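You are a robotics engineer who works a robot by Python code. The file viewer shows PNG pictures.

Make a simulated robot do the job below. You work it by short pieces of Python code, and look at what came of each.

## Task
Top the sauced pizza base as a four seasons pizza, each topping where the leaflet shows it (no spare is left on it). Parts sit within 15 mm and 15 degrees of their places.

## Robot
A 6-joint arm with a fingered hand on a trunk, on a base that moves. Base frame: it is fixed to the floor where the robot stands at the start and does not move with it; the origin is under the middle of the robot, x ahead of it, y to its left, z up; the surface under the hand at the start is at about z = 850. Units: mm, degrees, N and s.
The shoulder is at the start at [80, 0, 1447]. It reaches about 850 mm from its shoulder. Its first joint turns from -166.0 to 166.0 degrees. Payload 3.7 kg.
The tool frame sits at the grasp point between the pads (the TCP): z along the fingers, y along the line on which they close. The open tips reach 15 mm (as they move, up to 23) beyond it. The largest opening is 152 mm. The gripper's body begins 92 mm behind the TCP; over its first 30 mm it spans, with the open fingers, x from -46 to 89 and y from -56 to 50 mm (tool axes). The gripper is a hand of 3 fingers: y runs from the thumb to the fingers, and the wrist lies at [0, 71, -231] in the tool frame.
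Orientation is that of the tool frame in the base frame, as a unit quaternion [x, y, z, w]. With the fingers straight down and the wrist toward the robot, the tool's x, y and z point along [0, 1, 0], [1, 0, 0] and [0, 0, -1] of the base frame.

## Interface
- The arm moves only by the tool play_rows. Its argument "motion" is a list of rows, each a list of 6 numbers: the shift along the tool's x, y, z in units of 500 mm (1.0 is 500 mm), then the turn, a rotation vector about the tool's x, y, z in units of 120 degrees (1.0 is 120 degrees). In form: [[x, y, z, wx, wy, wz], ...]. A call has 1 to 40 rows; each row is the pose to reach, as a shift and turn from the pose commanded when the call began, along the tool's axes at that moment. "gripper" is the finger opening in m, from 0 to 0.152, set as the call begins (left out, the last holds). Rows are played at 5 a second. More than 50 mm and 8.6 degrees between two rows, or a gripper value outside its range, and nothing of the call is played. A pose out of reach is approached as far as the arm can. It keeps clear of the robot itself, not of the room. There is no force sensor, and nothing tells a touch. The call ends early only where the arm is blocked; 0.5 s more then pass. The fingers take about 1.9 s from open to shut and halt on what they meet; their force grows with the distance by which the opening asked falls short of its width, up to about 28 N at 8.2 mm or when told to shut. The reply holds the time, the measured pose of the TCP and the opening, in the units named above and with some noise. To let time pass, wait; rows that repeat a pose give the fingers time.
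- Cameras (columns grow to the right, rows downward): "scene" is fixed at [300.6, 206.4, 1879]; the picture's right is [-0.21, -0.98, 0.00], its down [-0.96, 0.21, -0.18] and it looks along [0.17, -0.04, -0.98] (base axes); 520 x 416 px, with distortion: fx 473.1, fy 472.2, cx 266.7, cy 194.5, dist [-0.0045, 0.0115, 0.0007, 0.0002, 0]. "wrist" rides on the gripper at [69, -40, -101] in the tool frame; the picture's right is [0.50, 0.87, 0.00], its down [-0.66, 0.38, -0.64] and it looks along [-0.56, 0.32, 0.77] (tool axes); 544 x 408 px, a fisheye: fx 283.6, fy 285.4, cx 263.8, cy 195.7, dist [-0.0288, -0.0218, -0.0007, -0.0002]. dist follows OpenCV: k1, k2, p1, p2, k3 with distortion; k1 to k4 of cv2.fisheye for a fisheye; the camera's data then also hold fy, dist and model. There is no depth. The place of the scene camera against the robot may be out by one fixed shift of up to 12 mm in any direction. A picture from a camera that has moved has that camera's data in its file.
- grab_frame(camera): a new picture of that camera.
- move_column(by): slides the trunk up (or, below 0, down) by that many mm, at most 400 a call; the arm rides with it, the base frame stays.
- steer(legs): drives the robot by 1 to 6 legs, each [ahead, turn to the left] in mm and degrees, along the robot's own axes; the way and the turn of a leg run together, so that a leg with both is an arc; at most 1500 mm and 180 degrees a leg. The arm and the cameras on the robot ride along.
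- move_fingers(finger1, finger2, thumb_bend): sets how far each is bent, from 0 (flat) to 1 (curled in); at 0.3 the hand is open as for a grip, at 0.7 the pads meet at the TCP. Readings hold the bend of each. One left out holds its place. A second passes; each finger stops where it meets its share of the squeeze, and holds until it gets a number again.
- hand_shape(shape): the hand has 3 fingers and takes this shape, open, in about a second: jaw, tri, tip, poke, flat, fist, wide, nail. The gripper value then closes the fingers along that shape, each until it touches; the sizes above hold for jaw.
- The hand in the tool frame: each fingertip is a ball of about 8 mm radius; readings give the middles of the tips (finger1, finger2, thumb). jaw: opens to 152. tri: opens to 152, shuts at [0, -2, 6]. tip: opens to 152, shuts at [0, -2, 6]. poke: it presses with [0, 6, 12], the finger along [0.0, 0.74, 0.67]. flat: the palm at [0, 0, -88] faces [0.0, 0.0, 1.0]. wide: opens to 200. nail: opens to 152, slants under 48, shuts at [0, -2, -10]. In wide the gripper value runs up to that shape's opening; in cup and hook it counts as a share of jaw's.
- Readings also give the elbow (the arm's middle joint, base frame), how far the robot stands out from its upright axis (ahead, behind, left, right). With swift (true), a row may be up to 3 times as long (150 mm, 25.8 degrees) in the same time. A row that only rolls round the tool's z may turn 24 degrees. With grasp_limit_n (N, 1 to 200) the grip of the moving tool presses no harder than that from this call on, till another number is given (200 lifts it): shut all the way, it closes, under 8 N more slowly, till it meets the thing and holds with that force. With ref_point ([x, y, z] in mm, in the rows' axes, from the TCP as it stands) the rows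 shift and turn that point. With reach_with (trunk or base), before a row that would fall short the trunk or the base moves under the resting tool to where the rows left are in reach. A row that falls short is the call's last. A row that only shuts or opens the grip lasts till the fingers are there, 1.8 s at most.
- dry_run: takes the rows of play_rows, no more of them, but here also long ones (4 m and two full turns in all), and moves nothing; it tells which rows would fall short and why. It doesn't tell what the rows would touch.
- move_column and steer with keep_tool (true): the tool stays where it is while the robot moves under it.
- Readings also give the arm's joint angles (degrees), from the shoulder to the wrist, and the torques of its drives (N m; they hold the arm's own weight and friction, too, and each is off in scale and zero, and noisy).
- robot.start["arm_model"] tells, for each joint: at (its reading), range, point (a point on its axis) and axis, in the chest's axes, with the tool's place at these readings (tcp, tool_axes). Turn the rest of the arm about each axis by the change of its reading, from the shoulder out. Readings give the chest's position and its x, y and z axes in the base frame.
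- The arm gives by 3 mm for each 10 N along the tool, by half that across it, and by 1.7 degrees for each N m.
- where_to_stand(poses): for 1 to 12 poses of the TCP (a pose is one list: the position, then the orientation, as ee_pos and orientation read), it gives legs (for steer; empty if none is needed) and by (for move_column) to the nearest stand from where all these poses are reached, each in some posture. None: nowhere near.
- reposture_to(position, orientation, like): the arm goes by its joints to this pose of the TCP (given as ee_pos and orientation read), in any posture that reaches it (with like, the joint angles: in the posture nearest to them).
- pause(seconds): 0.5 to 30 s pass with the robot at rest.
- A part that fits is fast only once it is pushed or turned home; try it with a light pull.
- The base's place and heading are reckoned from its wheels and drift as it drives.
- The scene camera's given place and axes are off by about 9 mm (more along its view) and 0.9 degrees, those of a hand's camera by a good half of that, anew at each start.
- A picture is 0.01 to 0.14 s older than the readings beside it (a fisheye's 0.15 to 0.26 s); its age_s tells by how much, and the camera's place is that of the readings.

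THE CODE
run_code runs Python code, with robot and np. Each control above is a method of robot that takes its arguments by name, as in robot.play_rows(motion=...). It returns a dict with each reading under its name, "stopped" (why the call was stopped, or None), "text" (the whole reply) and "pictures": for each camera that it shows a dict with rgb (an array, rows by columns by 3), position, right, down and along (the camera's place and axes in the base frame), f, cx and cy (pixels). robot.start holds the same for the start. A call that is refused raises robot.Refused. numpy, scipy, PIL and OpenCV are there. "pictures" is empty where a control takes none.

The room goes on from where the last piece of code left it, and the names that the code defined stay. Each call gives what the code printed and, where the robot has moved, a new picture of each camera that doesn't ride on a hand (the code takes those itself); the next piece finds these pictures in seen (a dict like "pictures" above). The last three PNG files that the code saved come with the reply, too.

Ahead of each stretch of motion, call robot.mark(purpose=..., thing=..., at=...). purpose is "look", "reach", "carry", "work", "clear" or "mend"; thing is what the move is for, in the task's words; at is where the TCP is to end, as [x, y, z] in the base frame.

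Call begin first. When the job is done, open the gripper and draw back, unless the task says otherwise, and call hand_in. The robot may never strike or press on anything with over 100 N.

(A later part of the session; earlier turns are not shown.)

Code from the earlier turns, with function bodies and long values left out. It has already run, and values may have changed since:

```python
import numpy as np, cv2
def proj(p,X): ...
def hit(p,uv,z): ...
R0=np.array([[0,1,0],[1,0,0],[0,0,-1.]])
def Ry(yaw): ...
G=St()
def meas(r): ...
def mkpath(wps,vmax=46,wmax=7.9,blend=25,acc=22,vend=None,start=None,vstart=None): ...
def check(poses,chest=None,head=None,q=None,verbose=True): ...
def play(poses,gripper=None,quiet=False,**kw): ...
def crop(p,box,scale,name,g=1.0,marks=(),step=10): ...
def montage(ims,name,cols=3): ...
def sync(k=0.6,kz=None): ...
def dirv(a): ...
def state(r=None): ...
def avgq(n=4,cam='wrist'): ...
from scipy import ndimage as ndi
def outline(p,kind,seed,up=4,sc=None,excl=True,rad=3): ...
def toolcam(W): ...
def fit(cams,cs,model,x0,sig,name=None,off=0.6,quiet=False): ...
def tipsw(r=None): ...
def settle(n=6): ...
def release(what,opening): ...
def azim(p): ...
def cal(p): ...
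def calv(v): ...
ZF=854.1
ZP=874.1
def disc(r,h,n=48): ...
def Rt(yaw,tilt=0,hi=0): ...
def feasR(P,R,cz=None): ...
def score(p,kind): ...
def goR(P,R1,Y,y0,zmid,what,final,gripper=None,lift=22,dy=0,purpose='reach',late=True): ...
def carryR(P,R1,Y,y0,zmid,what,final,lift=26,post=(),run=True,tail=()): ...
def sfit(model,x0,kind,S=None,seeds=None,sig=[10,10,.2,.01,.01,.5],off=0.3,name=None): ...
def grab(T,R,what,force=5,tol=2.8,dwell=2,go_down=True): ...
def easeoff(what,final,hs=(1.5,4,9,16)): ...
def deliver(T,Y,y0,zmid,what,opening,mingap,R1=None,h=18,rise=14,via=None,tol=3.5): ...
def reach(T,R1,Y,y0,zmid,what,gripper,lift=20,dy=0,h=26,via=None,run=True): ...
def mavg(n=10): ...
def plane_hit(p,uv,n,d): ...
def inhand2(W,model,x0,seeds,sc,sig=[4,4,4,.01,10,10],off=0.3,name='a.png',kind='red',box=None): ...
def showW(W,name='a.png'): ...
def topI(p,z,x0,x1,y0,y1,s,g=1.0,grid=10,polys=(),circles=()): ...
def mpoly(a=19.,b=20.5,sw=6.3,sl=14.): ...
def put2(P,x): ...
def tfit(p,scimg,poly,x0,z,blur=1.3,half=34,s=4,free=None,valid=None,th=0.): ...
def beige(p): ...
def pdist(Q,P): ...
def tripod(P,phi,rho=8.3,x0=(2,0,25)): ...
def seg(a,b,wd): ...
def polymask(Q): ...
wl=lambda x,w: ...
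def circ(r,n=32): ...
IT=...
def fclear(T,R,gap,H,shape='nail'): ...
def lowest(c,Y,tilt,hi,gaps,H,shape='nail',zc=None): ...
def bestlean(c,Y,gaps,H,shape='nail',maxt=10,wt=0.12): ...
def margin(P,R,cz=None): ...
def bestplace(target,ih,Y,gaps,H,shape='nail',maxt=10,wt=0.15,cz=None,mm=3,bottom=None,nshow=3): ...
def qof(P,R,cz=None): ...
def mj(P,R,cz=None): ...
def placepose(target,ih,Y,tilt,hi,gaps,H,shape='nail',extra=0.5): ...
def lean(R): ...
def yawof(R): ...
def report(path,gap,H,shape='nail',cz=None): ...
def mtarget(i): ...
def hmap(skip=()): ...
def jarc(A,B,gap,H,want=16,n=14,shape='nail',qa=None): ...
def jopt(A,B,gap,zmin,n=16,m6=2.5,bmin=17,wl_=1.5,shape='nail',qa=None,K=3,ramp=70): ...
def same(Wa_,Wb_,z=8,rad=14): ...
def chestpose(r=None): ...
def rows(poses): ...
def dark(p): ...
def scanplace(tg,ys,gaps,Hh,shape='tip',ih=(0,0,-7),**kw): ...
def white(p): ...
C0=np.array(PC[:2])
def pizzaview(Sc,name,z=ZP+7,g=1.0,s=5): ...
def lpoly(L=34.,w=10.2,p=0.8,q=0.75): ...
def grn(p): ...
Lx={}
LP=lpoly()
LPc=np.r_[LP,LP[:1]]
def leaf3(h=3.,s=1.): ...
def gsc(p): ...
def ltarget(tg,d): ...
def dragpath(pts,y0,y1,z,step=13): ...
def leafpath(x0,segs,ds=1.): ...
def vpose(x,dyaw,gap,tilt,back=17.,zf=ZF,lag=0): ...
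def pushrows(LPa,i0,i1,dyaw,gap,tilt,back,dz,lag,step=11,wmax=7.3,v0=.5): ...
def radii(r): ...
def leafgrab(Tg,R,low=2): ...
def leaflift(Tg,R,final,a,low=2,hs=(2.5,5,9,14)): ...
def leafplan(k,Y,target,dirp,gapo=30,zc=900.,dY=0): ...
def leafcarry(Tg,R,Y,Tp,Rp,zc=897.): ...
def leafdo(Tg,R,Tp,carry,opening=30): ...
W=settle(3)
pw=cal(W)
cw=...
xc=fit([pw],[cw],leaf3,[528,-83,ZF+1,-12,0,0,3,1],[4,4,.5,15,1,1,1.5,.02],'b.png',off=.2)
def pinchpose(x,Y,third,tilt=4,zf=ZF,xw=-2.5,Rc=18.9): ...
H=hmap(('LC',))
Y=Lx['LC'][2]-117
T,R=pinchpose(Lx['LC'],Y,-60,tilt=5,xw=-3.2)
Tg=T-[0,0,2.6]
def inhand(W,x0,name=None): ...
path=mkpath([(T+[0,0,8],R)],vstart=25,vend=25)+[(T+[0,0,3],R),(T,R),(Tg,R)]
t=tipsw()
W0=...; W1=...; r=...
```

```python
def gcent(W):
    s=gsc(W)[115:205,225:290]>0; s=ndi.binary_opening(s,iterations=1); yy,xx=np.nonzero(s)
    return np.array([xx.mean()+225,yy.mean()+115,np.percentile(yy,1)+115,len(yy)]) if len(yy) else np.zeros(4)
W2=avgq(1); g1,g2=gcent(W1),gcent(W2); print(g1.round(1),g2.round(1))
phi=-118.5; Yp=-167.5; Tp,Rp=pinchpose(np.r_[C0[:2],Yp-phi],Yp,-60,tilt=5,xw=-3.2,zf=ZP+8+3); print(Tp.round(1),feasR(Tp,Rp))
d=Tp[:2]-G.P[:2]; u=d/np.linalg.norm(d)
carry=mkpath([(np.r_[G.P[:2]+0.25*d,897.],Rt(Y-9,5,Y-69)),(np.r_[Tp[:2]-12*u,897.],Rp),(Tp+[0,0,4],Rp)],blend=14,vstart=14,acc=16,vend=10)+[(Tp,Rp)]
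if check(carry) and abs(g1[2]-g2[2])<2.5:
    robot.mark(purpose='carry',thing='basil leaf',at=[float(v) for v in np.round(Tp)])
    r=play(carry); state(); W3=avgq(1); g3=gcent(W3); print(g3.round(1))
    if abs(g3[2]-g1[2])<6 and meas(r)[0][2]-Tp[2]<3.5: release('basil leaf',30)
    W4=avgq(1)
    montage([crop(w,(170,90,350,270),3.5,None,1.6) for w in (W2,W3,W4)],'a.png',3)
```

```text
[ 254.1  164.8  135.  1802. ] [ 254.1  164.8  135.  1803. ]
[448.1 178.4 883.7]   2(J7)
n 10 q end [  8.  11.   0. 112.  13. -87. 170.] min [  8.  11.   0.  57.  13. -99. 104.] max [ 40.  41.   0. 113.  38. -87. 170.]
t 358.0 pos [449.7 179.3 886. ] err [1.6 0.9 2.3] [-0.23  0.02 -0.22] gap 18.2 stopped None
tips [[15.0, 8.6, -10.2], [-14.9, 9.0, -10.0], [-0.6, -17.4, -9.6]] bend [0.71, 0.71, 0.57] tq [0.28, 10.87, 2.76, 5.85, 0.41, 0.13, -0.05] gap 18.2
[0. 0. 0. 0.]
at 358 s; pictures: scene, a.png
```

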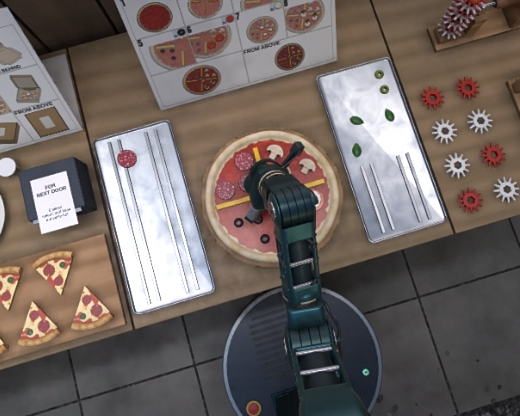

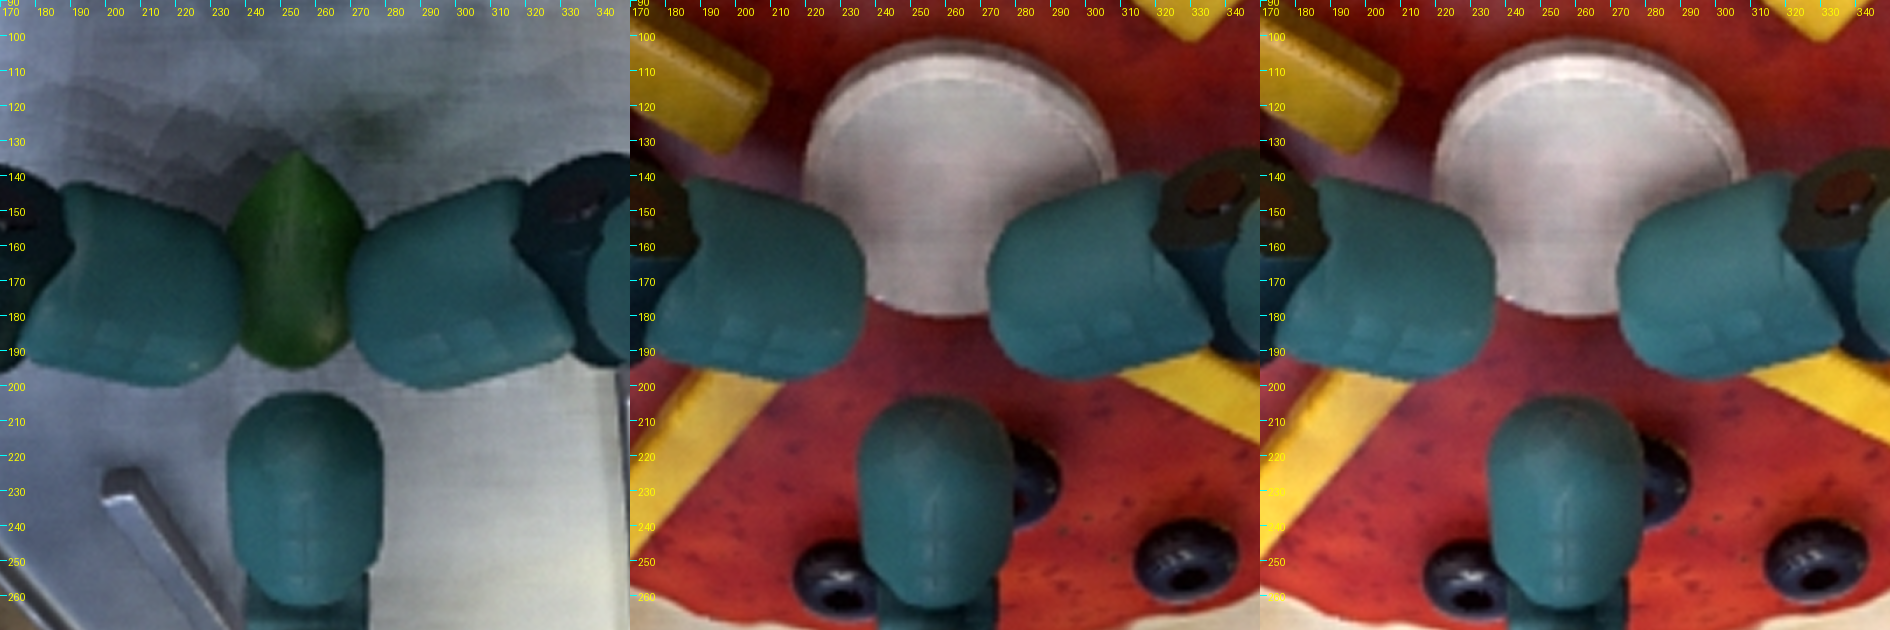

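```python
S=avgq(5,'scene'); Sc=cal(S); g=np.clip(score(S,'green'),-0.05,0.05)
p=hit(Sc,np.array([356.,150]),ZF+2); print(p)
res=[tfit(Sc,g,LP,[p[0],p[1],a],ZF+2) for a in (0,180)]
for x_,cc in res: print(x_.round(1),round(cc,3))
for k in ('LA','LB'): print(k,Lx[k].round(1),tfit(Sc,g,LP,list(Lx[k]),ZF+2)[0].round(1))
topI(Sc,ZF+2,450,640,-170,20,5,g=1.0,grid=20).save('a.png')
```

```text
[521.50042205 -38.39338497 856.1       ]
[522.5 -39.3  -9.5] 0.963
[519.9 -38.9 170.7] 0.953
LA [ 588.   -57.1 -118.6] [ 588.6  -55.8 -119.6]
LB [ 584.8 -132.4   13.4] [ 586.9 -130.5   11.8]
at 358 s; pictures: a.png
```

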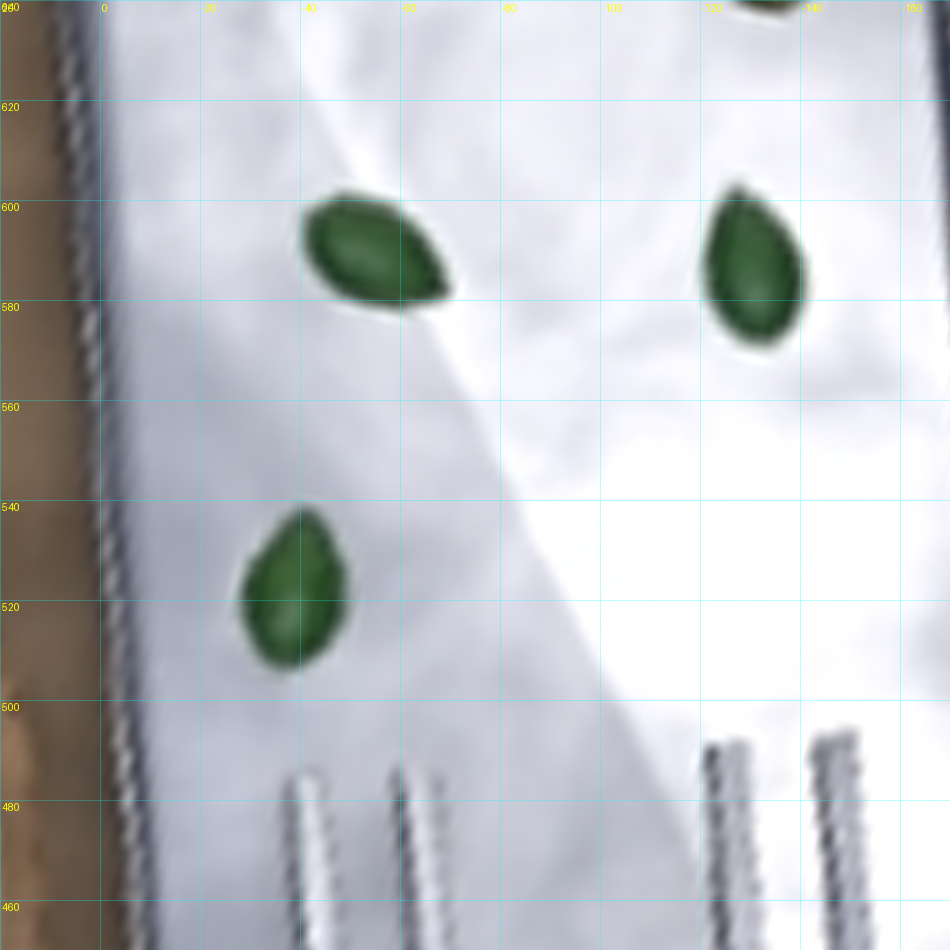

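```python
Lx['LC']=np.array([521.5,-40.5,-9.5]); IT['LC']=(LP,Lx['LC'],ZF+5); H=hmap()
Y=-127; R=Ry(Y); T=np.array([519.5,-42,855.0]); p0=G.P.copy()
path=mkpath([(p0+[3,-10,14],G.R),(np.r_[T[:2]+[-10,35],898],R),(T+[0,0,14],R)],blend=14,vstart=14,acc=20,vend=12)+[(T+[0,0,6],R),(T+[0,0,2],R),(T,R)]
assert check(path); report(path,8,H)
robot.mark(purpose='mend',thing='basil leaf',at=[520,-42,857])
r=play(path,gripper=0); state(); t=tipsw(); print(t.round(1))
W=avgq(2); pw=cal(W)
topI(pw,ZF+1.5,480,560,-80,0,8,g=2,grid=10,polys=[put2(LPc,Lx['LC'])],circles=[(a[0],a[1],8) for a in t]).save('a.png')
```

```text
n 12 q end [ 37.  37.   0.  62.  40. -94.  99.] min [  10.   12.    0.   62.   14. -100.   99.] max [ 37.  37.   0. 113.  40. -89. 169.]
[451. 170. 894.] yaw -167 lean  5 J6  26 b99 clear 13
[459. 145. 898.] yaw -162 lean  4 J6  24 b97 clear 18
[470. 113. 898.] yaw -155 lean  3 J6  22 b93 clear 19
[480.  80. 898.] yaw -147 lean  3 J6  20 b87 clear 18
[491.  48. 898.] yaw -140 lean  2 J6  17 b80 clear 15
[502.  16. 898.] yaw -132 lean  1 J6  15 b72 clear 27
[512. -15. 891.] yaw -127 lean  0 J6  15 b63 clear 34
[517. -33. 876.] yaw -127 lean  0 J6  18 b55 clear 19
[520. -42. 869.] yaw -127 lean  0 J6  19 b51 clear 12
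[520. -42. 861.] yaw -127 lean  0 J6  20 b50 clear 4
[520. -42. 857.] yaw -127 lean  0 J6  21 b49 clear -0
[520. -42. 855.] yaw -127 lean  0 J6  21 b49 clear -2
t 360.6 pos [522.1 -43.2 859. ] err [ 2.6 -1.2  4. ] [ 0.11 -0.04 -0.2 ] gap 0.0 stopped None
tips [[7.4, 3.9, -9.3], [-6.4, 2.5, -8.5], [0.1, -7.6, -9.0]] bend [0.75, 0.75, 0.89] tq [0.16, 14.83, 2.7, 5.19, 0.35, -0.23, -0.03] gap 0.0
[[525.6 -50.8 868.3]
 [515.5 -41.3 867.5]
 [526.8 -37.2 868. ]]
at 361 s; pictures: scene, a.png
```

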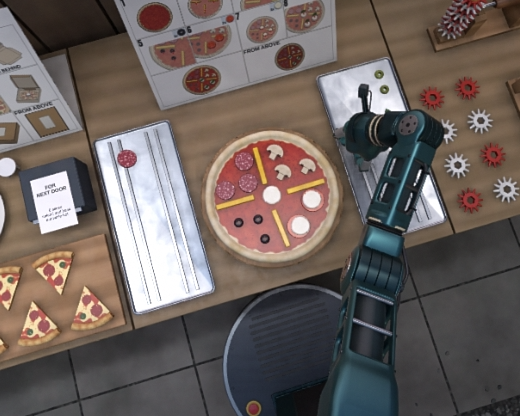

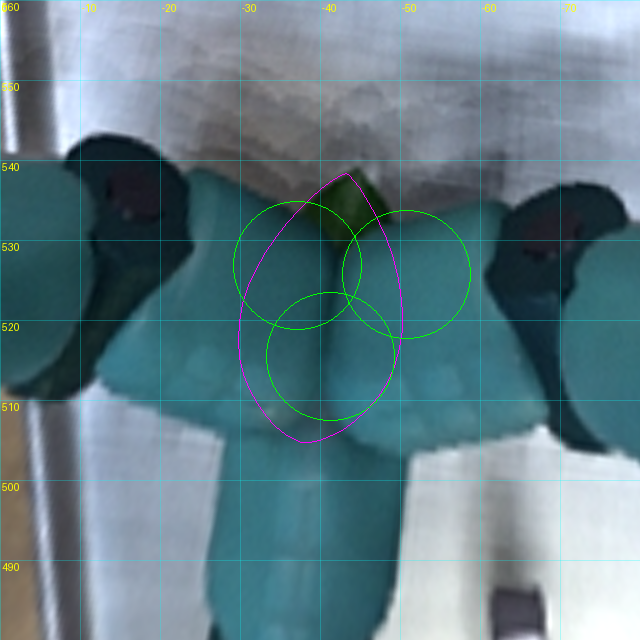

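```python
p0=G.P.copy(); d=np.array([11,-45,0.]); v=np.array([.35,.7,1,1,1,1,.8,.45]); u=np.cumsum(v)/v.sum()
path=[(p0+a*d+[0,0,-0.3],R) for a in u]; assert check(path)
robot.mark(purpose='work',thing='basil leaf',at=[float(v) for v in np.round(path[-1][0])])
r=play(path); state()
x=np.array([532.5,-85,-9.5]); T,R2=pinchpose(x,x[2]-117,-60,tilt=5,xw=-3.2)
robot.mark(purpose='reach',thing='basil leaf',at=[float(v) for v in np.round(T)])
p0=G.P.copy(); r=play([(p0+[0,0,7],R),(p0+[0,0,12],R)])
r=play([(0.5*(G.P+T+[0,0,13]),Rt(x[2]-117,2.5,x[2]+180)),(T+[0,0,13],R2),(T+[0,0,12],R2)],gripper=30,grasp_limit_n=200)
W=settle(3); pw=cal(W); state()
cw=outline(W,'green',proj(pw,np.r_[x[:2],ZF+2.]),sc=gsc(W),excl=False)
xc=fit([pw],[cw],leaf3,[*x[:2],ZF+1,x[2],0,0,3,1],[4,4,.5,15,1,1,1.5,.02],'b.png',off=.2); showW(W,'a.png')
```

```text
n 8 q end [ 41.  46.   0.  44.  40. -89.  91.] min [ 38.  37.   0.  44.  40. -93.  91.] max [ 41.  46.   0.  61.  40. -89.  99.]
t 362.5 pos [530.4 -85.1 856.9] err [-0.1  1.9  2.2] [ 0.18 -0.18 -0.2 ] gap 0.0 stopped None
tips [[7.4, 3.9, -9.3], [-6.4, 2.5, -8.5], [0.1, -7.6, -9.0]] bend [0.75, 0.75, 0.89] tq [0.39, 15.31, 2.83, 4.53, -0.05, -0.1, -0.14] gap 0.0
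t 363.3 pos [531.5 -85.  867.3] err [1.  2.  0.6] [ 0.   0.  -0.2] gap 0.0 stopped None
t 364.4 pos [521.1 -81.7 865.3] err [2.  1.6 0.6] [ 0.07  0.25 -0.01] gap 28.7 stopped None
tips [[20.1, 12.3, -10.6], [-19.9, 12.3, -10.1], [0.2, -23.3, -10.1]] bend [0.68, 0.68, 0.54] tq [-0.38, 18.18, 2.62, 5.5, 0.7, -0.42, 0.03] gap 28.6
fit [ 5.308e+02 -8.420e+01  8.551e+02 -9.800e+00 -4.000e-01 -0.000e+00
  3.000e+00  1.000e+00] med res 0.14 n 187
at 365 s; pictures: scene, b.png, a.png
```

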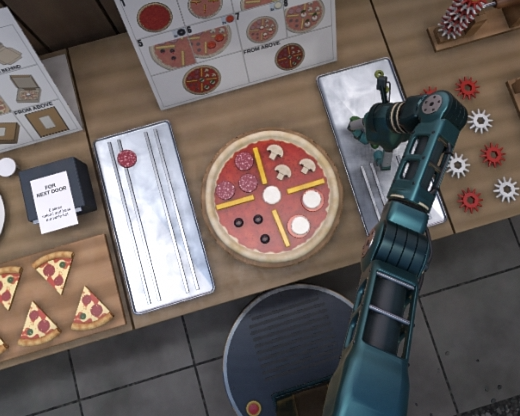

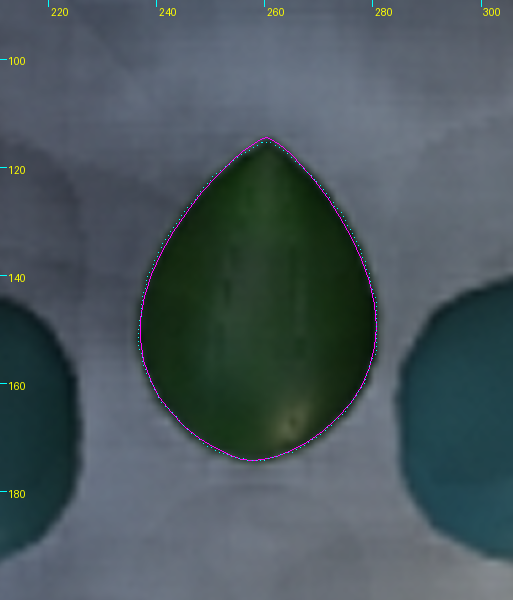

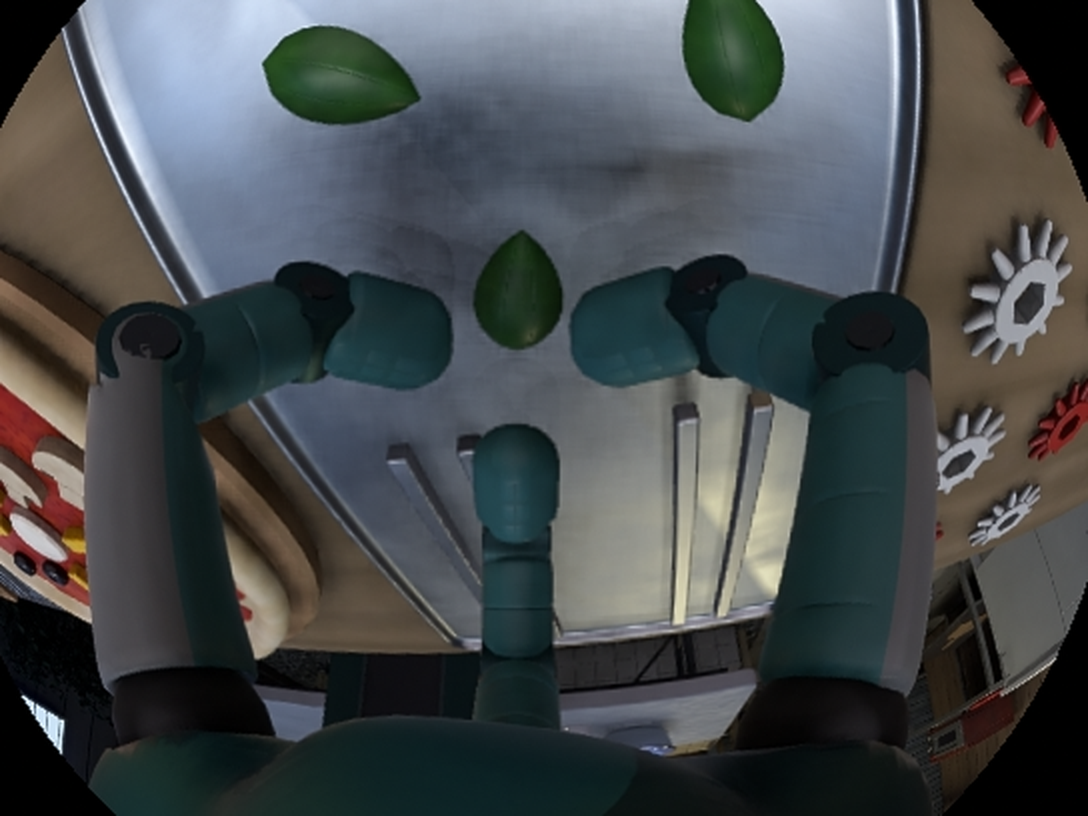

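```python
Lx['LC']=xc[[0,1,3]]; sync(0.7,0.0001)
def sep(W):
    a=W['rgb'].astype(np.float32); f=(a[...,2]>0.72*a[...,1])&((a[...,1]-a[...,0])/(a.sum(-1)+12)>0.07)
    f=ndi.binary_opening(f[160:182],iterations=1); L=[];Rr=[]
    col=f.sum(0)>=3
    l=max([i for i in range(200,255) if col[i]],default=0); r_=min([i for i in range(255,320) if col[i]],default=0)
    return l,r_,r_-l-1
def pinch(k,Y,third,opening=12,lim=5,tilt=5):
    T,R=pinchpose(Lx[k],Y,third,tilt=tilt,xw=-3.2); Tg=T-[0,0,2.4]
    path=mkpath([(T+[0,0,7],R)],vstart=25,vend=25)+[(T+[0,0,2],R),(Tg,R)]; assert check(path)
    robot.mark(purpose='reach',thing='basil leaf',at=[float(v) for v in np.round(T)])
    r=play(path); state(); t=tipsw(); print(t.round(1),'rho',pdist(t[:,:2],put2(LP,Lx[k]))[0].round(1))
    if meas(r)[0][2]>T[2]+1.3: print('not on the floor'); return None
    r=play([(Tg,R)],gripper=opening,grasp_limit_n=lim); state(); print(radii(r).round(1))
    return Tg,R
Y=Lx['LC'][2]-117; o=pinch('LC',Y,-60); Ws=[]
if o:
    Tg,R=o; Ws.append(avgq(1))
    robot.mark(purpose='carry',thing='basil leaf',at=[449,178,884])
    r=play([(Tg+[0,0,h],R) for h in (0.8,1.5,2.1)]); print(radii(r).round(1)); Ws.append(avgq(1))
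    r=play([(Tg+[0,0,h],R) for h in (2.8,3.6,5.5,9,13)]); print(radii(r).round(1)); Ws.append(avgq(1))
    for w in Ws: print(sep(w),gcent(w).round(1))
    montage([crop(w,(190,110,330,250),4.3,None,2.2) for w in Ws],'a.png',3)
```

```text
n 3 q end [ 40.  48.   0.  40.  38. -90.  93.] min [ 40.  47.   0.  40.  38. -93.  93.] max [ 40.  48.   0.  43.  38. -90.  94.]
t 365.7 pos [516.4 -82.8 853.2] err [-1.  -0.4  2.9] [-0.01 -0.33  0.15] gap 29.2 stopped None
tips [[18.8, 11.4, -11.2], [-19.9, 12.3, -10.1], [0.8, -23.1, -11.1]] bend [0.69, 0.68, 0.54] tq [-0.48, 16.4, 3.03, 4.27, 0.4, -0.48, 0.01] gap 29.2
[[ 525.6 -103.3  863.5]
 [ 494.   -80.9  865.2]
 [ 531.7  -64.8  863.3]] rho [ 9.5 20.1  9.1]
t 366.4 pos [518.5 -83.5 851.7] err [ 1.1 -1.1  1.4] [-0.01 -0.33  0.15] gap 18.5 stopped None
tips [[13.7, 8.2, -9.8], [-15.1, 8.5, -10.4], [-0.2, -17.2, -9.9]] bend [0.72, 0.71, 0.58] tq [-0.02, 15.48, 3.29, 4.82, 0.33, -0.45, 0.04] gap 18.5
[16.  17.3 17.2]
t 367.2 pos [516.8 -84.3 852.3] err [-0.6 -1.9 -0.1] [-0.11 -0.29  0.26] gap 15.0 stopped None
[11.7 13.9 16.4]
t 368.7 pos [518.  -83.5 865. ] err [ 0.6 -1.1  1.7] [-0.04 -0.07  0.15] gap 10.6 stopped None
[11.6 11.3 13.5]
(252, 275, 22) [ 256.2  183.6  161.  1585. ]
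(241, 261, 19) [ 251.4  173.2  151.  1123. ]
(249, 258, 8) [256.3 170.9 153.  542. ]
at 369 s; pictures: scene, a.png
```

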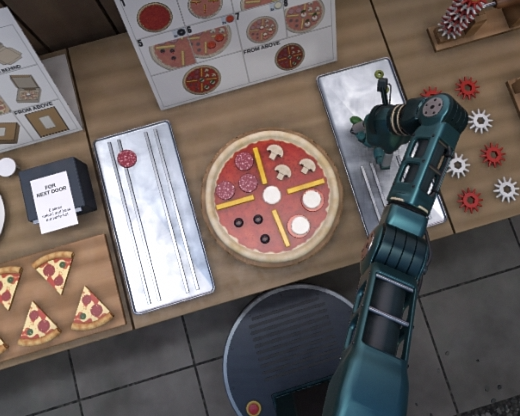

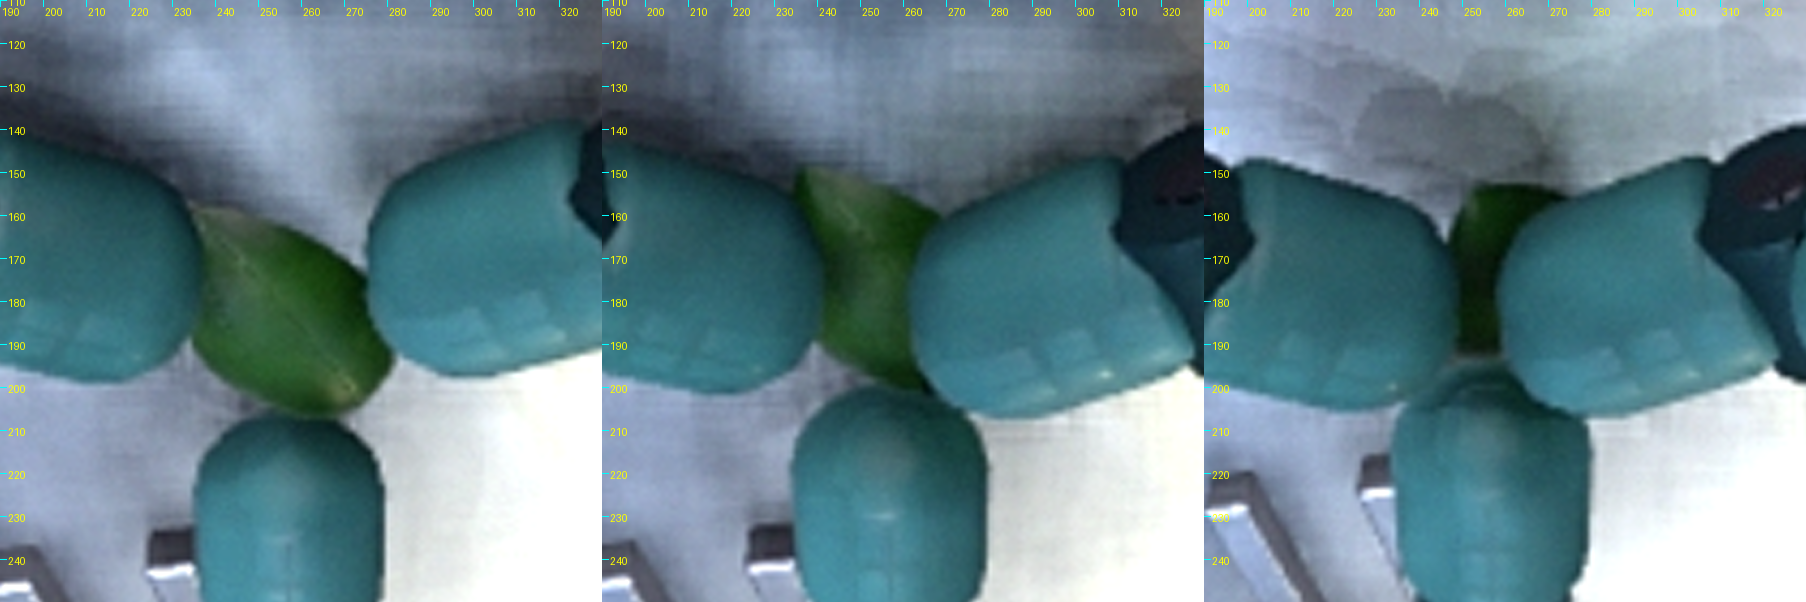

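```python
robot.mark(purpose='mend',thing='basil leaf',at=[float(v) for v in np.round(G.P+[0,0,4])])
r=play([(G.P+[0,0,4],G.R)],gripper=31,grasp_limit_n=200)
W=settle(3); pw=cal(W); state(); showW(W,'a.png')
cw=outline(W,'green',proj(pw,np.array([522,-84,ZF+2.])),sc=gsc(W),excl=True)
if len(cw)<60: cw=outline(W,'green',proj(pw,np.array([522,-84,ZF+2.])),sc=gsc(W),excl=False)
xc=fit([pw],[cw],leaf3,[522,-84,ZF+1,30,0,0,3,1],[4,4,.5,35,1,1,1.5,.02],'b.png',off=.2)
```

```text
t 369.9 pos [516.  -83.7 867.7] err [-1.4 -1.3  0.4] [-0.04 -0.07  0.15] gap 29.6 stopped None
tips [[21.2, 12.6, -10.8], [-20.8, 12.4, -10.0], [-0.6, -24.0, -10.5]] bend [0.67, 0.67, 0.53] tq [-0.41, 18.5, 3.05, 5.35, 0.66, -0.46, 0.07] gap 30.3
fit [ 5.220e+02 -8.900e+01  8.551e+02 -1.200e+01 -5.000e-01 -0.000e+00
  3.000e+00  1.000e+00] med res 0.16 n 148
at 370 s; pictures: scene, a.png, b.png
```

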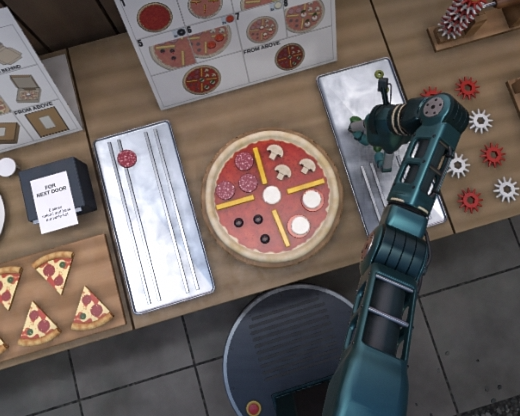

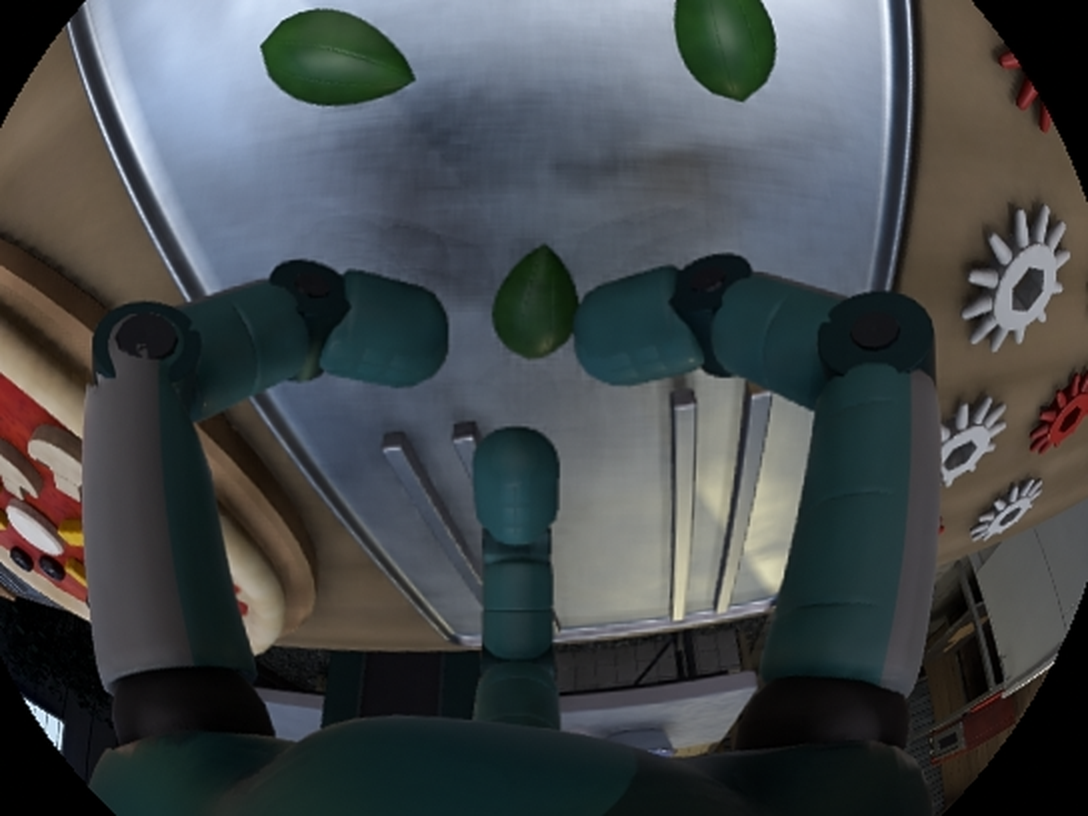

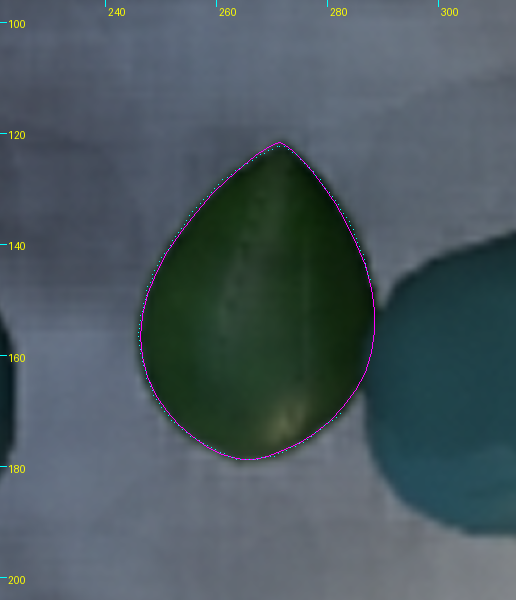

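```python
Lx['LC']=xc[[0,1,3]]
montage([crop(w,(215,130,305,220),7,None,2.6) for w in Ws],'a.png',3)
for l in G.log[-6:]: print(l[0],l[3].round(1),l[5])
for w in Ws: print(w.get('age_s'))
```

```text
364.4 [521.1 -81.7 865.3] [[19.9, 10.9, -10.1], [-19.9, 12.3, -10.1], [0.2, -23.3, -10.1]]
365.7 [516.4 -82.8 853.2] [[18.8, 11.4, -11.2], [-19.9, 12.3, -10.1], [0.8, -23.1, -11.1]]
366.4 [518.5 -83.5 851.7] [[13.7, 8.2, -9.8], [-15.1, 8.5, -10.4], [-0.2, -17.2, -9.9]]
367.2 [516.8 -84.3 852.3] [[9.9, 6.2, -13.5], [-12.2, 6.7, -11.9], [0.3, -16.4, -9.6]]
368.7 [518.  -83.5 865. ] [[9.9, 6.0, -10.8], [-9.2, 6.5, -11.3], [-0.3, -13.5, -11.0]]
369.9 [516.  -83.7 867.7] [[20.2, 10.8, -9.8], [-20.2, 11.4, -10.5], [-0.6, -24.0, -10.5]]
0.233
0.232
0.241
at 370 s; pictures: a.png
```

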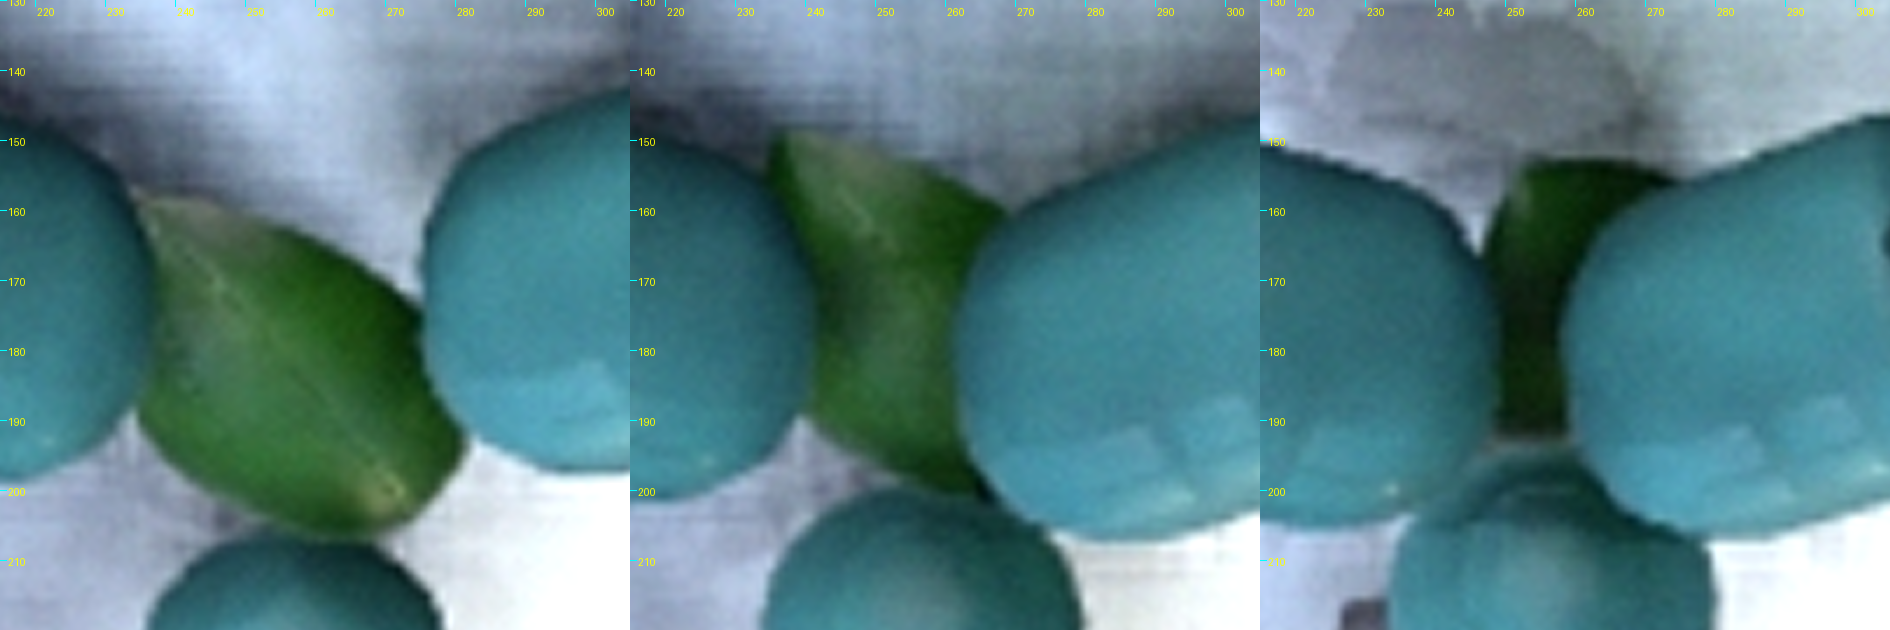

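```python
def pinch(k,Y,third,opening=15.5,lim=10,tilt=5,press=6,xw=-3.2):
    T,R=pinchpose(Lx[k],Y,third,tilt=tilt,xw=xw); Tg=T-[0,0,press]; q0=G.last['joint torques'][1]
    path=mkpath([(T+[0,0,8],R)],vstart=25,vend=25)+[(T+[0,0,3],R),(T-[0,0,1.5],R),(Tg,R)]; assert check(path)
    robot.mark(purpose='reach',thing='basil leaf',at=[float(v) for v in np.round(T)])
    r=play(path); state(); t=tipsw(); print(t.round(1),'rho',pdist(t[:,:2],put2(LP,Lx[k]))[0].round(1),'dJ2',round(r['joint torques'][1]-q0,1))
    if meas(r)[0][2]>T[2]+1.3: print('not on the floor'); return None
    Ws.append(avgq(1))
    r=play([(Tg,R)],gripper=opening,grasp_limit_n=lim); state(); print(radii(r).round(1))
    return Tg,R
Ws=[]; Y=Lx['LC'][2]-118; o=pinch('LC',Y,-60)
if o:
    Tg,R=o; Ws.append(avgq(1)); Ws.append(settle(1)); state()
    montage([crop(w,(200,115,320,235),5,None,2.2) for w in Ws],'a.png',3)
```

```text
n 4 q end [ 41.  45.   0.  45.  38. -91.  96.] min [ 41.  44.   0.  45.  38. -94.  96.] max [ 41.  45.   0.  49.  38. -91.  98.]
t 371.4 pos [508.1 -86.6 851.7] err [-0.7 -0.1  5. ] [-0.04 -0.34  0.22] gap 30.9 stopped None
tips [[20.2, 12.1, -10.7], [-20.8, 12.4, -10.0], [-0.1, -23.8, -11.1]] bend [0.68, 0.67, 0.53] tq [0.05, 15.2, 2.63, 4.62, 0.23, -0.34, -0.05] gap 30.9
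[[ 516.7 -109.   861.4]
 [ 485.1  -83.   863.6]
 [ 524.1  -68.4  861.8]] rho [10.5 20.5 10.4] dJ2 -3.3
t 372.1 pos [508.9 -87.5 853.6] err [ 0.1 -1.   6.9] [-0.19 -0.41  0.23] gap 20.6 stopped None
tips [[14.4, 8.4, -10.1], [-15.1, 8.6, -10.4], [-0.1, -17.1, -9.7]] bend [0.71, 0.71, 0.58] tq [0.26, 14.22, 2.79, 4.83, 0.1, -0.64, 0.12] gap 20.6
[16.7 17.4 17.1]
tips [[10.0, 6.2, -14.5], [-9.8, 6.0, -14.1], [0.4, -13.5, -12.0]] bend [0.75, 0.75, 0.58] tq [0.27, 15.45, 3.06, 5.01, 0.24, -0.36, 0.02] gap 16.8
at 373 s; pictures: scene, a.png
```

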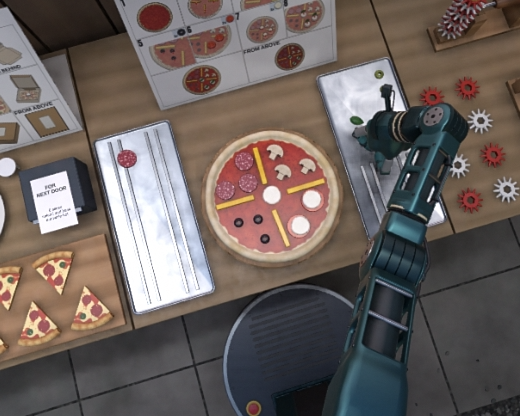

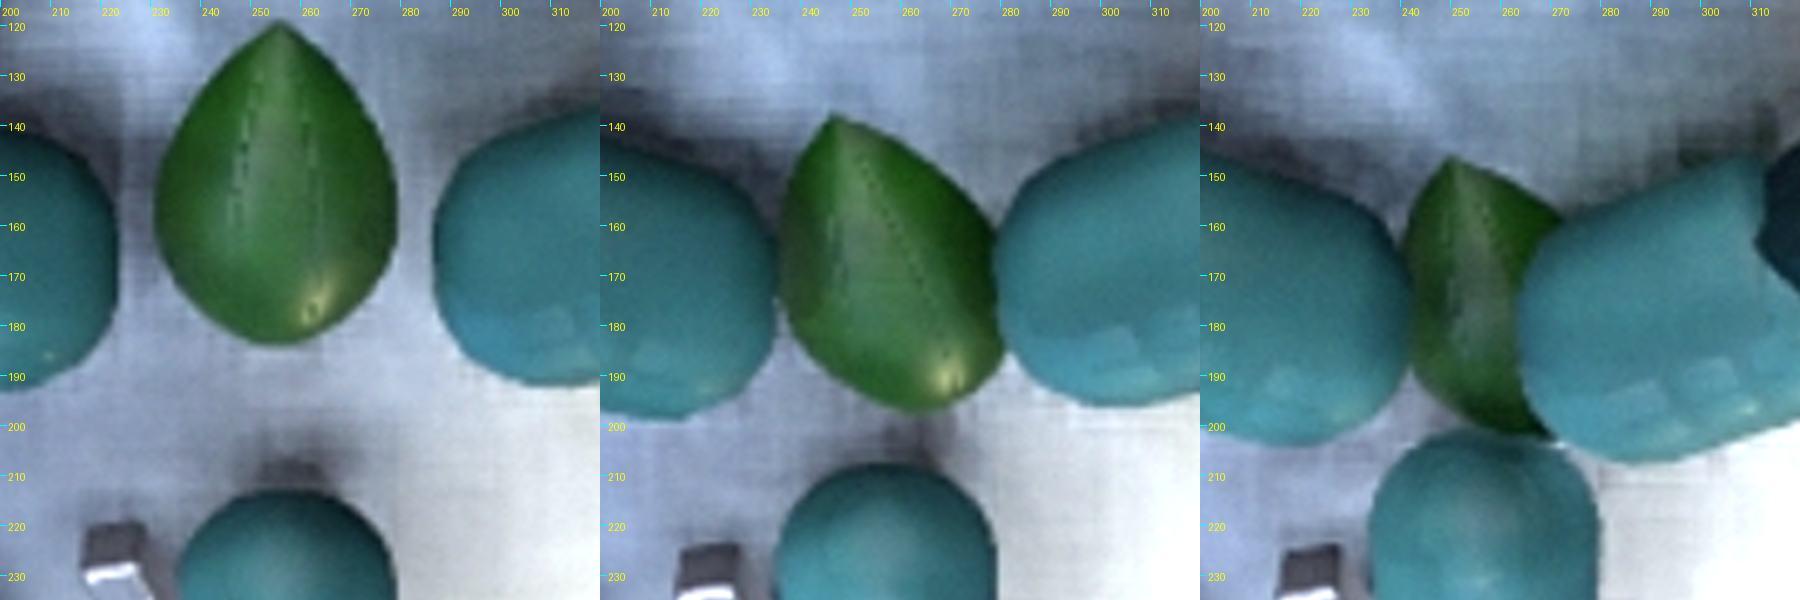

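```python
Ws.append(settle(1)); state(); print(meas(G.last)[0],G.last['time'])
Ws.append(settle(1)); state(); print(meas(G.last)[0],G.last['time'])
montage([crop(w,(200,115,320,235),5,None,2.2) for w in Ws[-3:]],'a.png',3)
```

```text
tips [[9.7, 5.8, -13.5], [-8.5, 4.3, -12.6], [0.4, -13.5, -12.0]] bend [0.74, 0.75, 0.59] tq [0.1, 14.23, 3.05, 4.19, 0.09, -0.43, 0.01] gap 14.1
[508.3 -87.5 852.9] 373.1
tips [[9.7, 5.8, -13.5], [-10.2, 6.7, -13.3], [-0.3, -13.6, -11.5]] bend [0.74, 0.74, 0.59] tq [-0.08, 14.69, 3.04, 3.87, -0.03, -0.34, -0.01] gap 14.1
[508.4 -87.6 853.1] 373.6
at 374 s; pictures: scene, a.png
```

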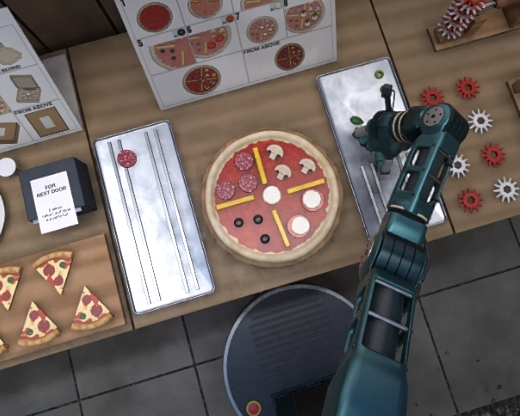

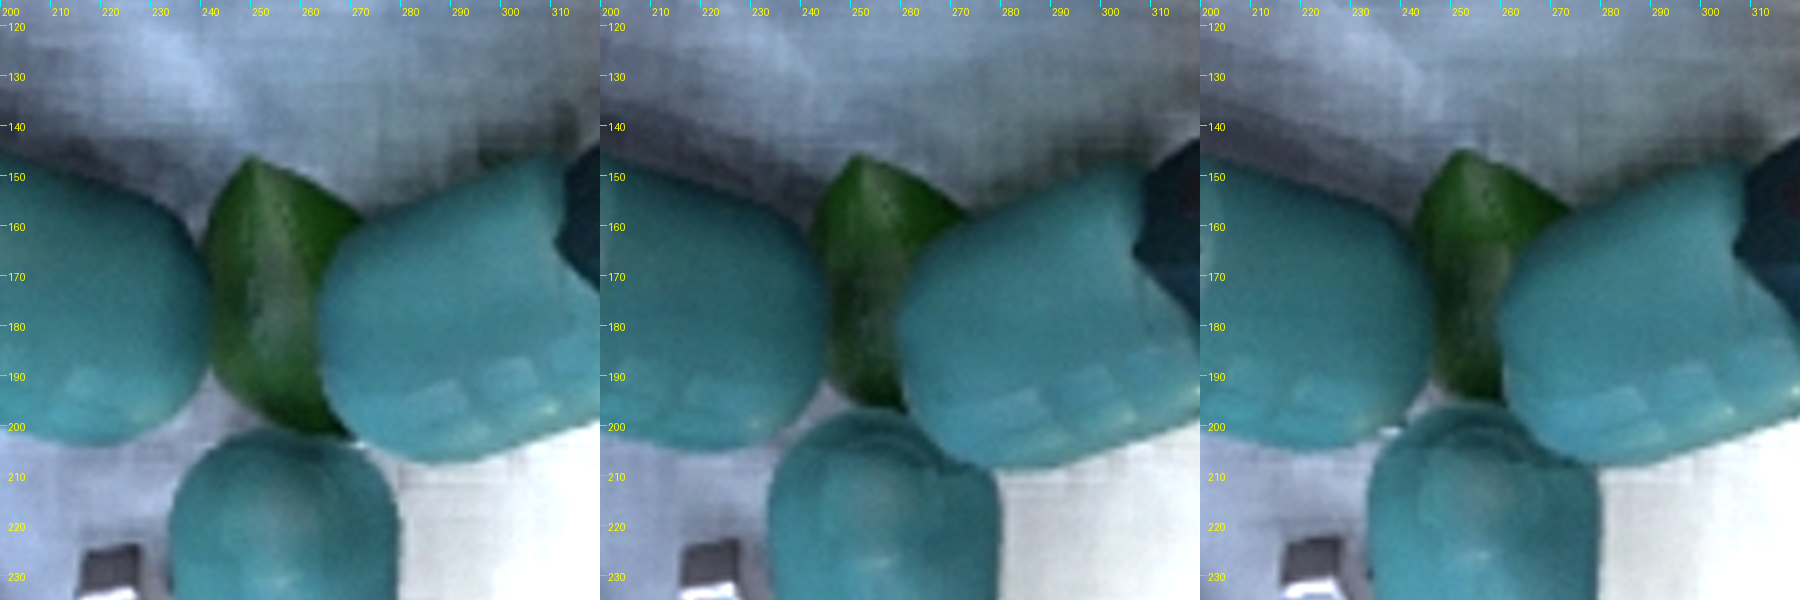

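```python
robot.mark(purpose='carry',thing='basil leaf',at=[449,178,884])
r=play([(Tg+[0,0,h],R) for h in (0.5,1.5,3,4.5,6,7.5,9.5,13,17)],gripper=12,grasp_limit_n=5); state()
Ws=[avgq(1)]; Ws.append(settle(1)); state(); Ws.append(settle(1)); state()
montage([crop(w,(200,115,320,235),5,None,2.6) for w in Ws],'a.png',3)
```

```text
t 375.9 pos [506.9 -88.4 864.3] err [-1.9 -1.9  0.6] [ 0.15 -0.17  0.32] gap 11.8 stopped None
tips [[12.1, 7.4, -9.8], [-12.0, 6.0, -10.4], [-0.2, -13.8, -10.7]] bend [0.72, 0.73, 0.59] tq [-0.14, 17.09, 3.14, 6.22, 0.69, -0.46, 0.07] gap 11.8
tips [[12.1, 7.4, -9.8], [-12.0, 6.0, -10.4], [-0.2, -13.8, -10.7]] bend [0.72, 0.73, 0.59] tq [-0.51, 18.01, 2.96, 5.74, 0.7, -0.4, 0.01] gap 11.7
tips [[12.1, 7.4, -9.8], [-12.0, 6.0, -10.4], [-0.2, -13.8, -10.7]] bend [0.72, 0.73, 0.59] tq [0.03, 18.06, 3.39, 5.6, 0.66, -0.42, 0.04] gap 11.7
at 377 s; pictures: scene, a.png
```

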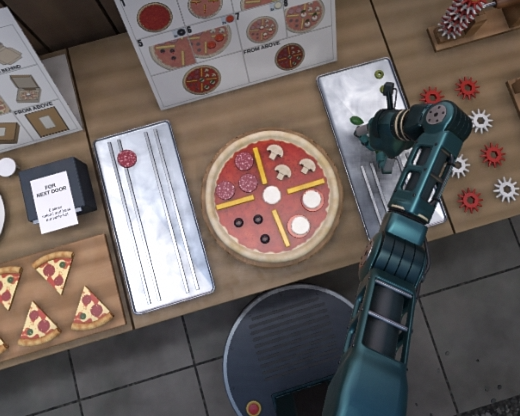

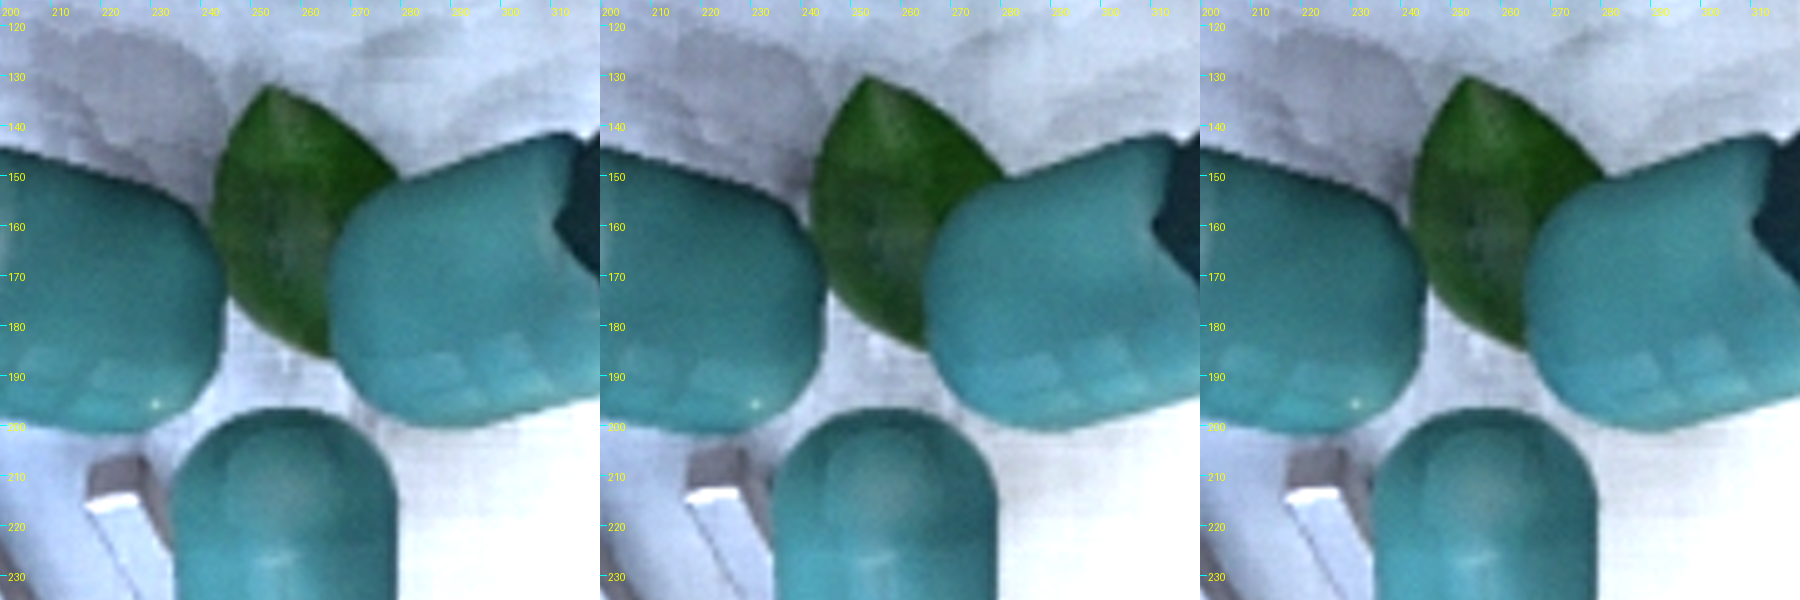

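```python
for w in (W0,W1):
    c_=toolcam(w); cw=outline(w,'green',np.array([255.,165]),sc=gsc(w),excl=False)
    keep=(cw[:,1]<152)|(cw[:,1]>190)
    x0=[-4,6,3.5,120,0,0,3,1]
    xx=fit([c_],[cw[keep]],leaf3,x0,[6,6,5,15,8,8,.3,.002],None,off=.2)
    xx=fit([c_],[cw[keep]],leaf3,x0,[6,6,5,15,8,8,.3,.002],None,off=.2,quiet=True)
    pw_=cal(w); xx=fit([pw_],[cw[keep]],leaf3,[524,-82,ZF+1 if w is W0 else ZF+12,-12,0,0,3,1],[6,6,5,15,8,8,.3,.002],None,off=.2)
W=avgq(8); pw=cal(W)
crop(W,(100,0,420,110),5,'a.png',1.8)
crop(W,(150,170,400,300),6,'b.png',1.3)
montage([crop(w,(215,120,300,215),8,None,2.2) for w in (W0,W1)],'c.png',2)
```

```text
fit [ -5.8   9.3   6.4 116.   -6.8   1.    3.    1. ] med res 0.19 n 94
fit [ 5.266e+02 -8.090e+01  8.574e+02 -1.470e+01 -3.100e+00  7.000e-01
  3.000e+00  1.000e+00] med res 0.18 n 94
fit [ -5.5   8.6   5.  118.3  -5.6   3.5   3.    1. ] med res 0.2 n 96
fit [526.3 -80.6 868.4 -12.5  -1.2   3.2   3.    1. ] med res 0.17 n 96
at 377 s; pictures: a.png, b.png, c.png
```

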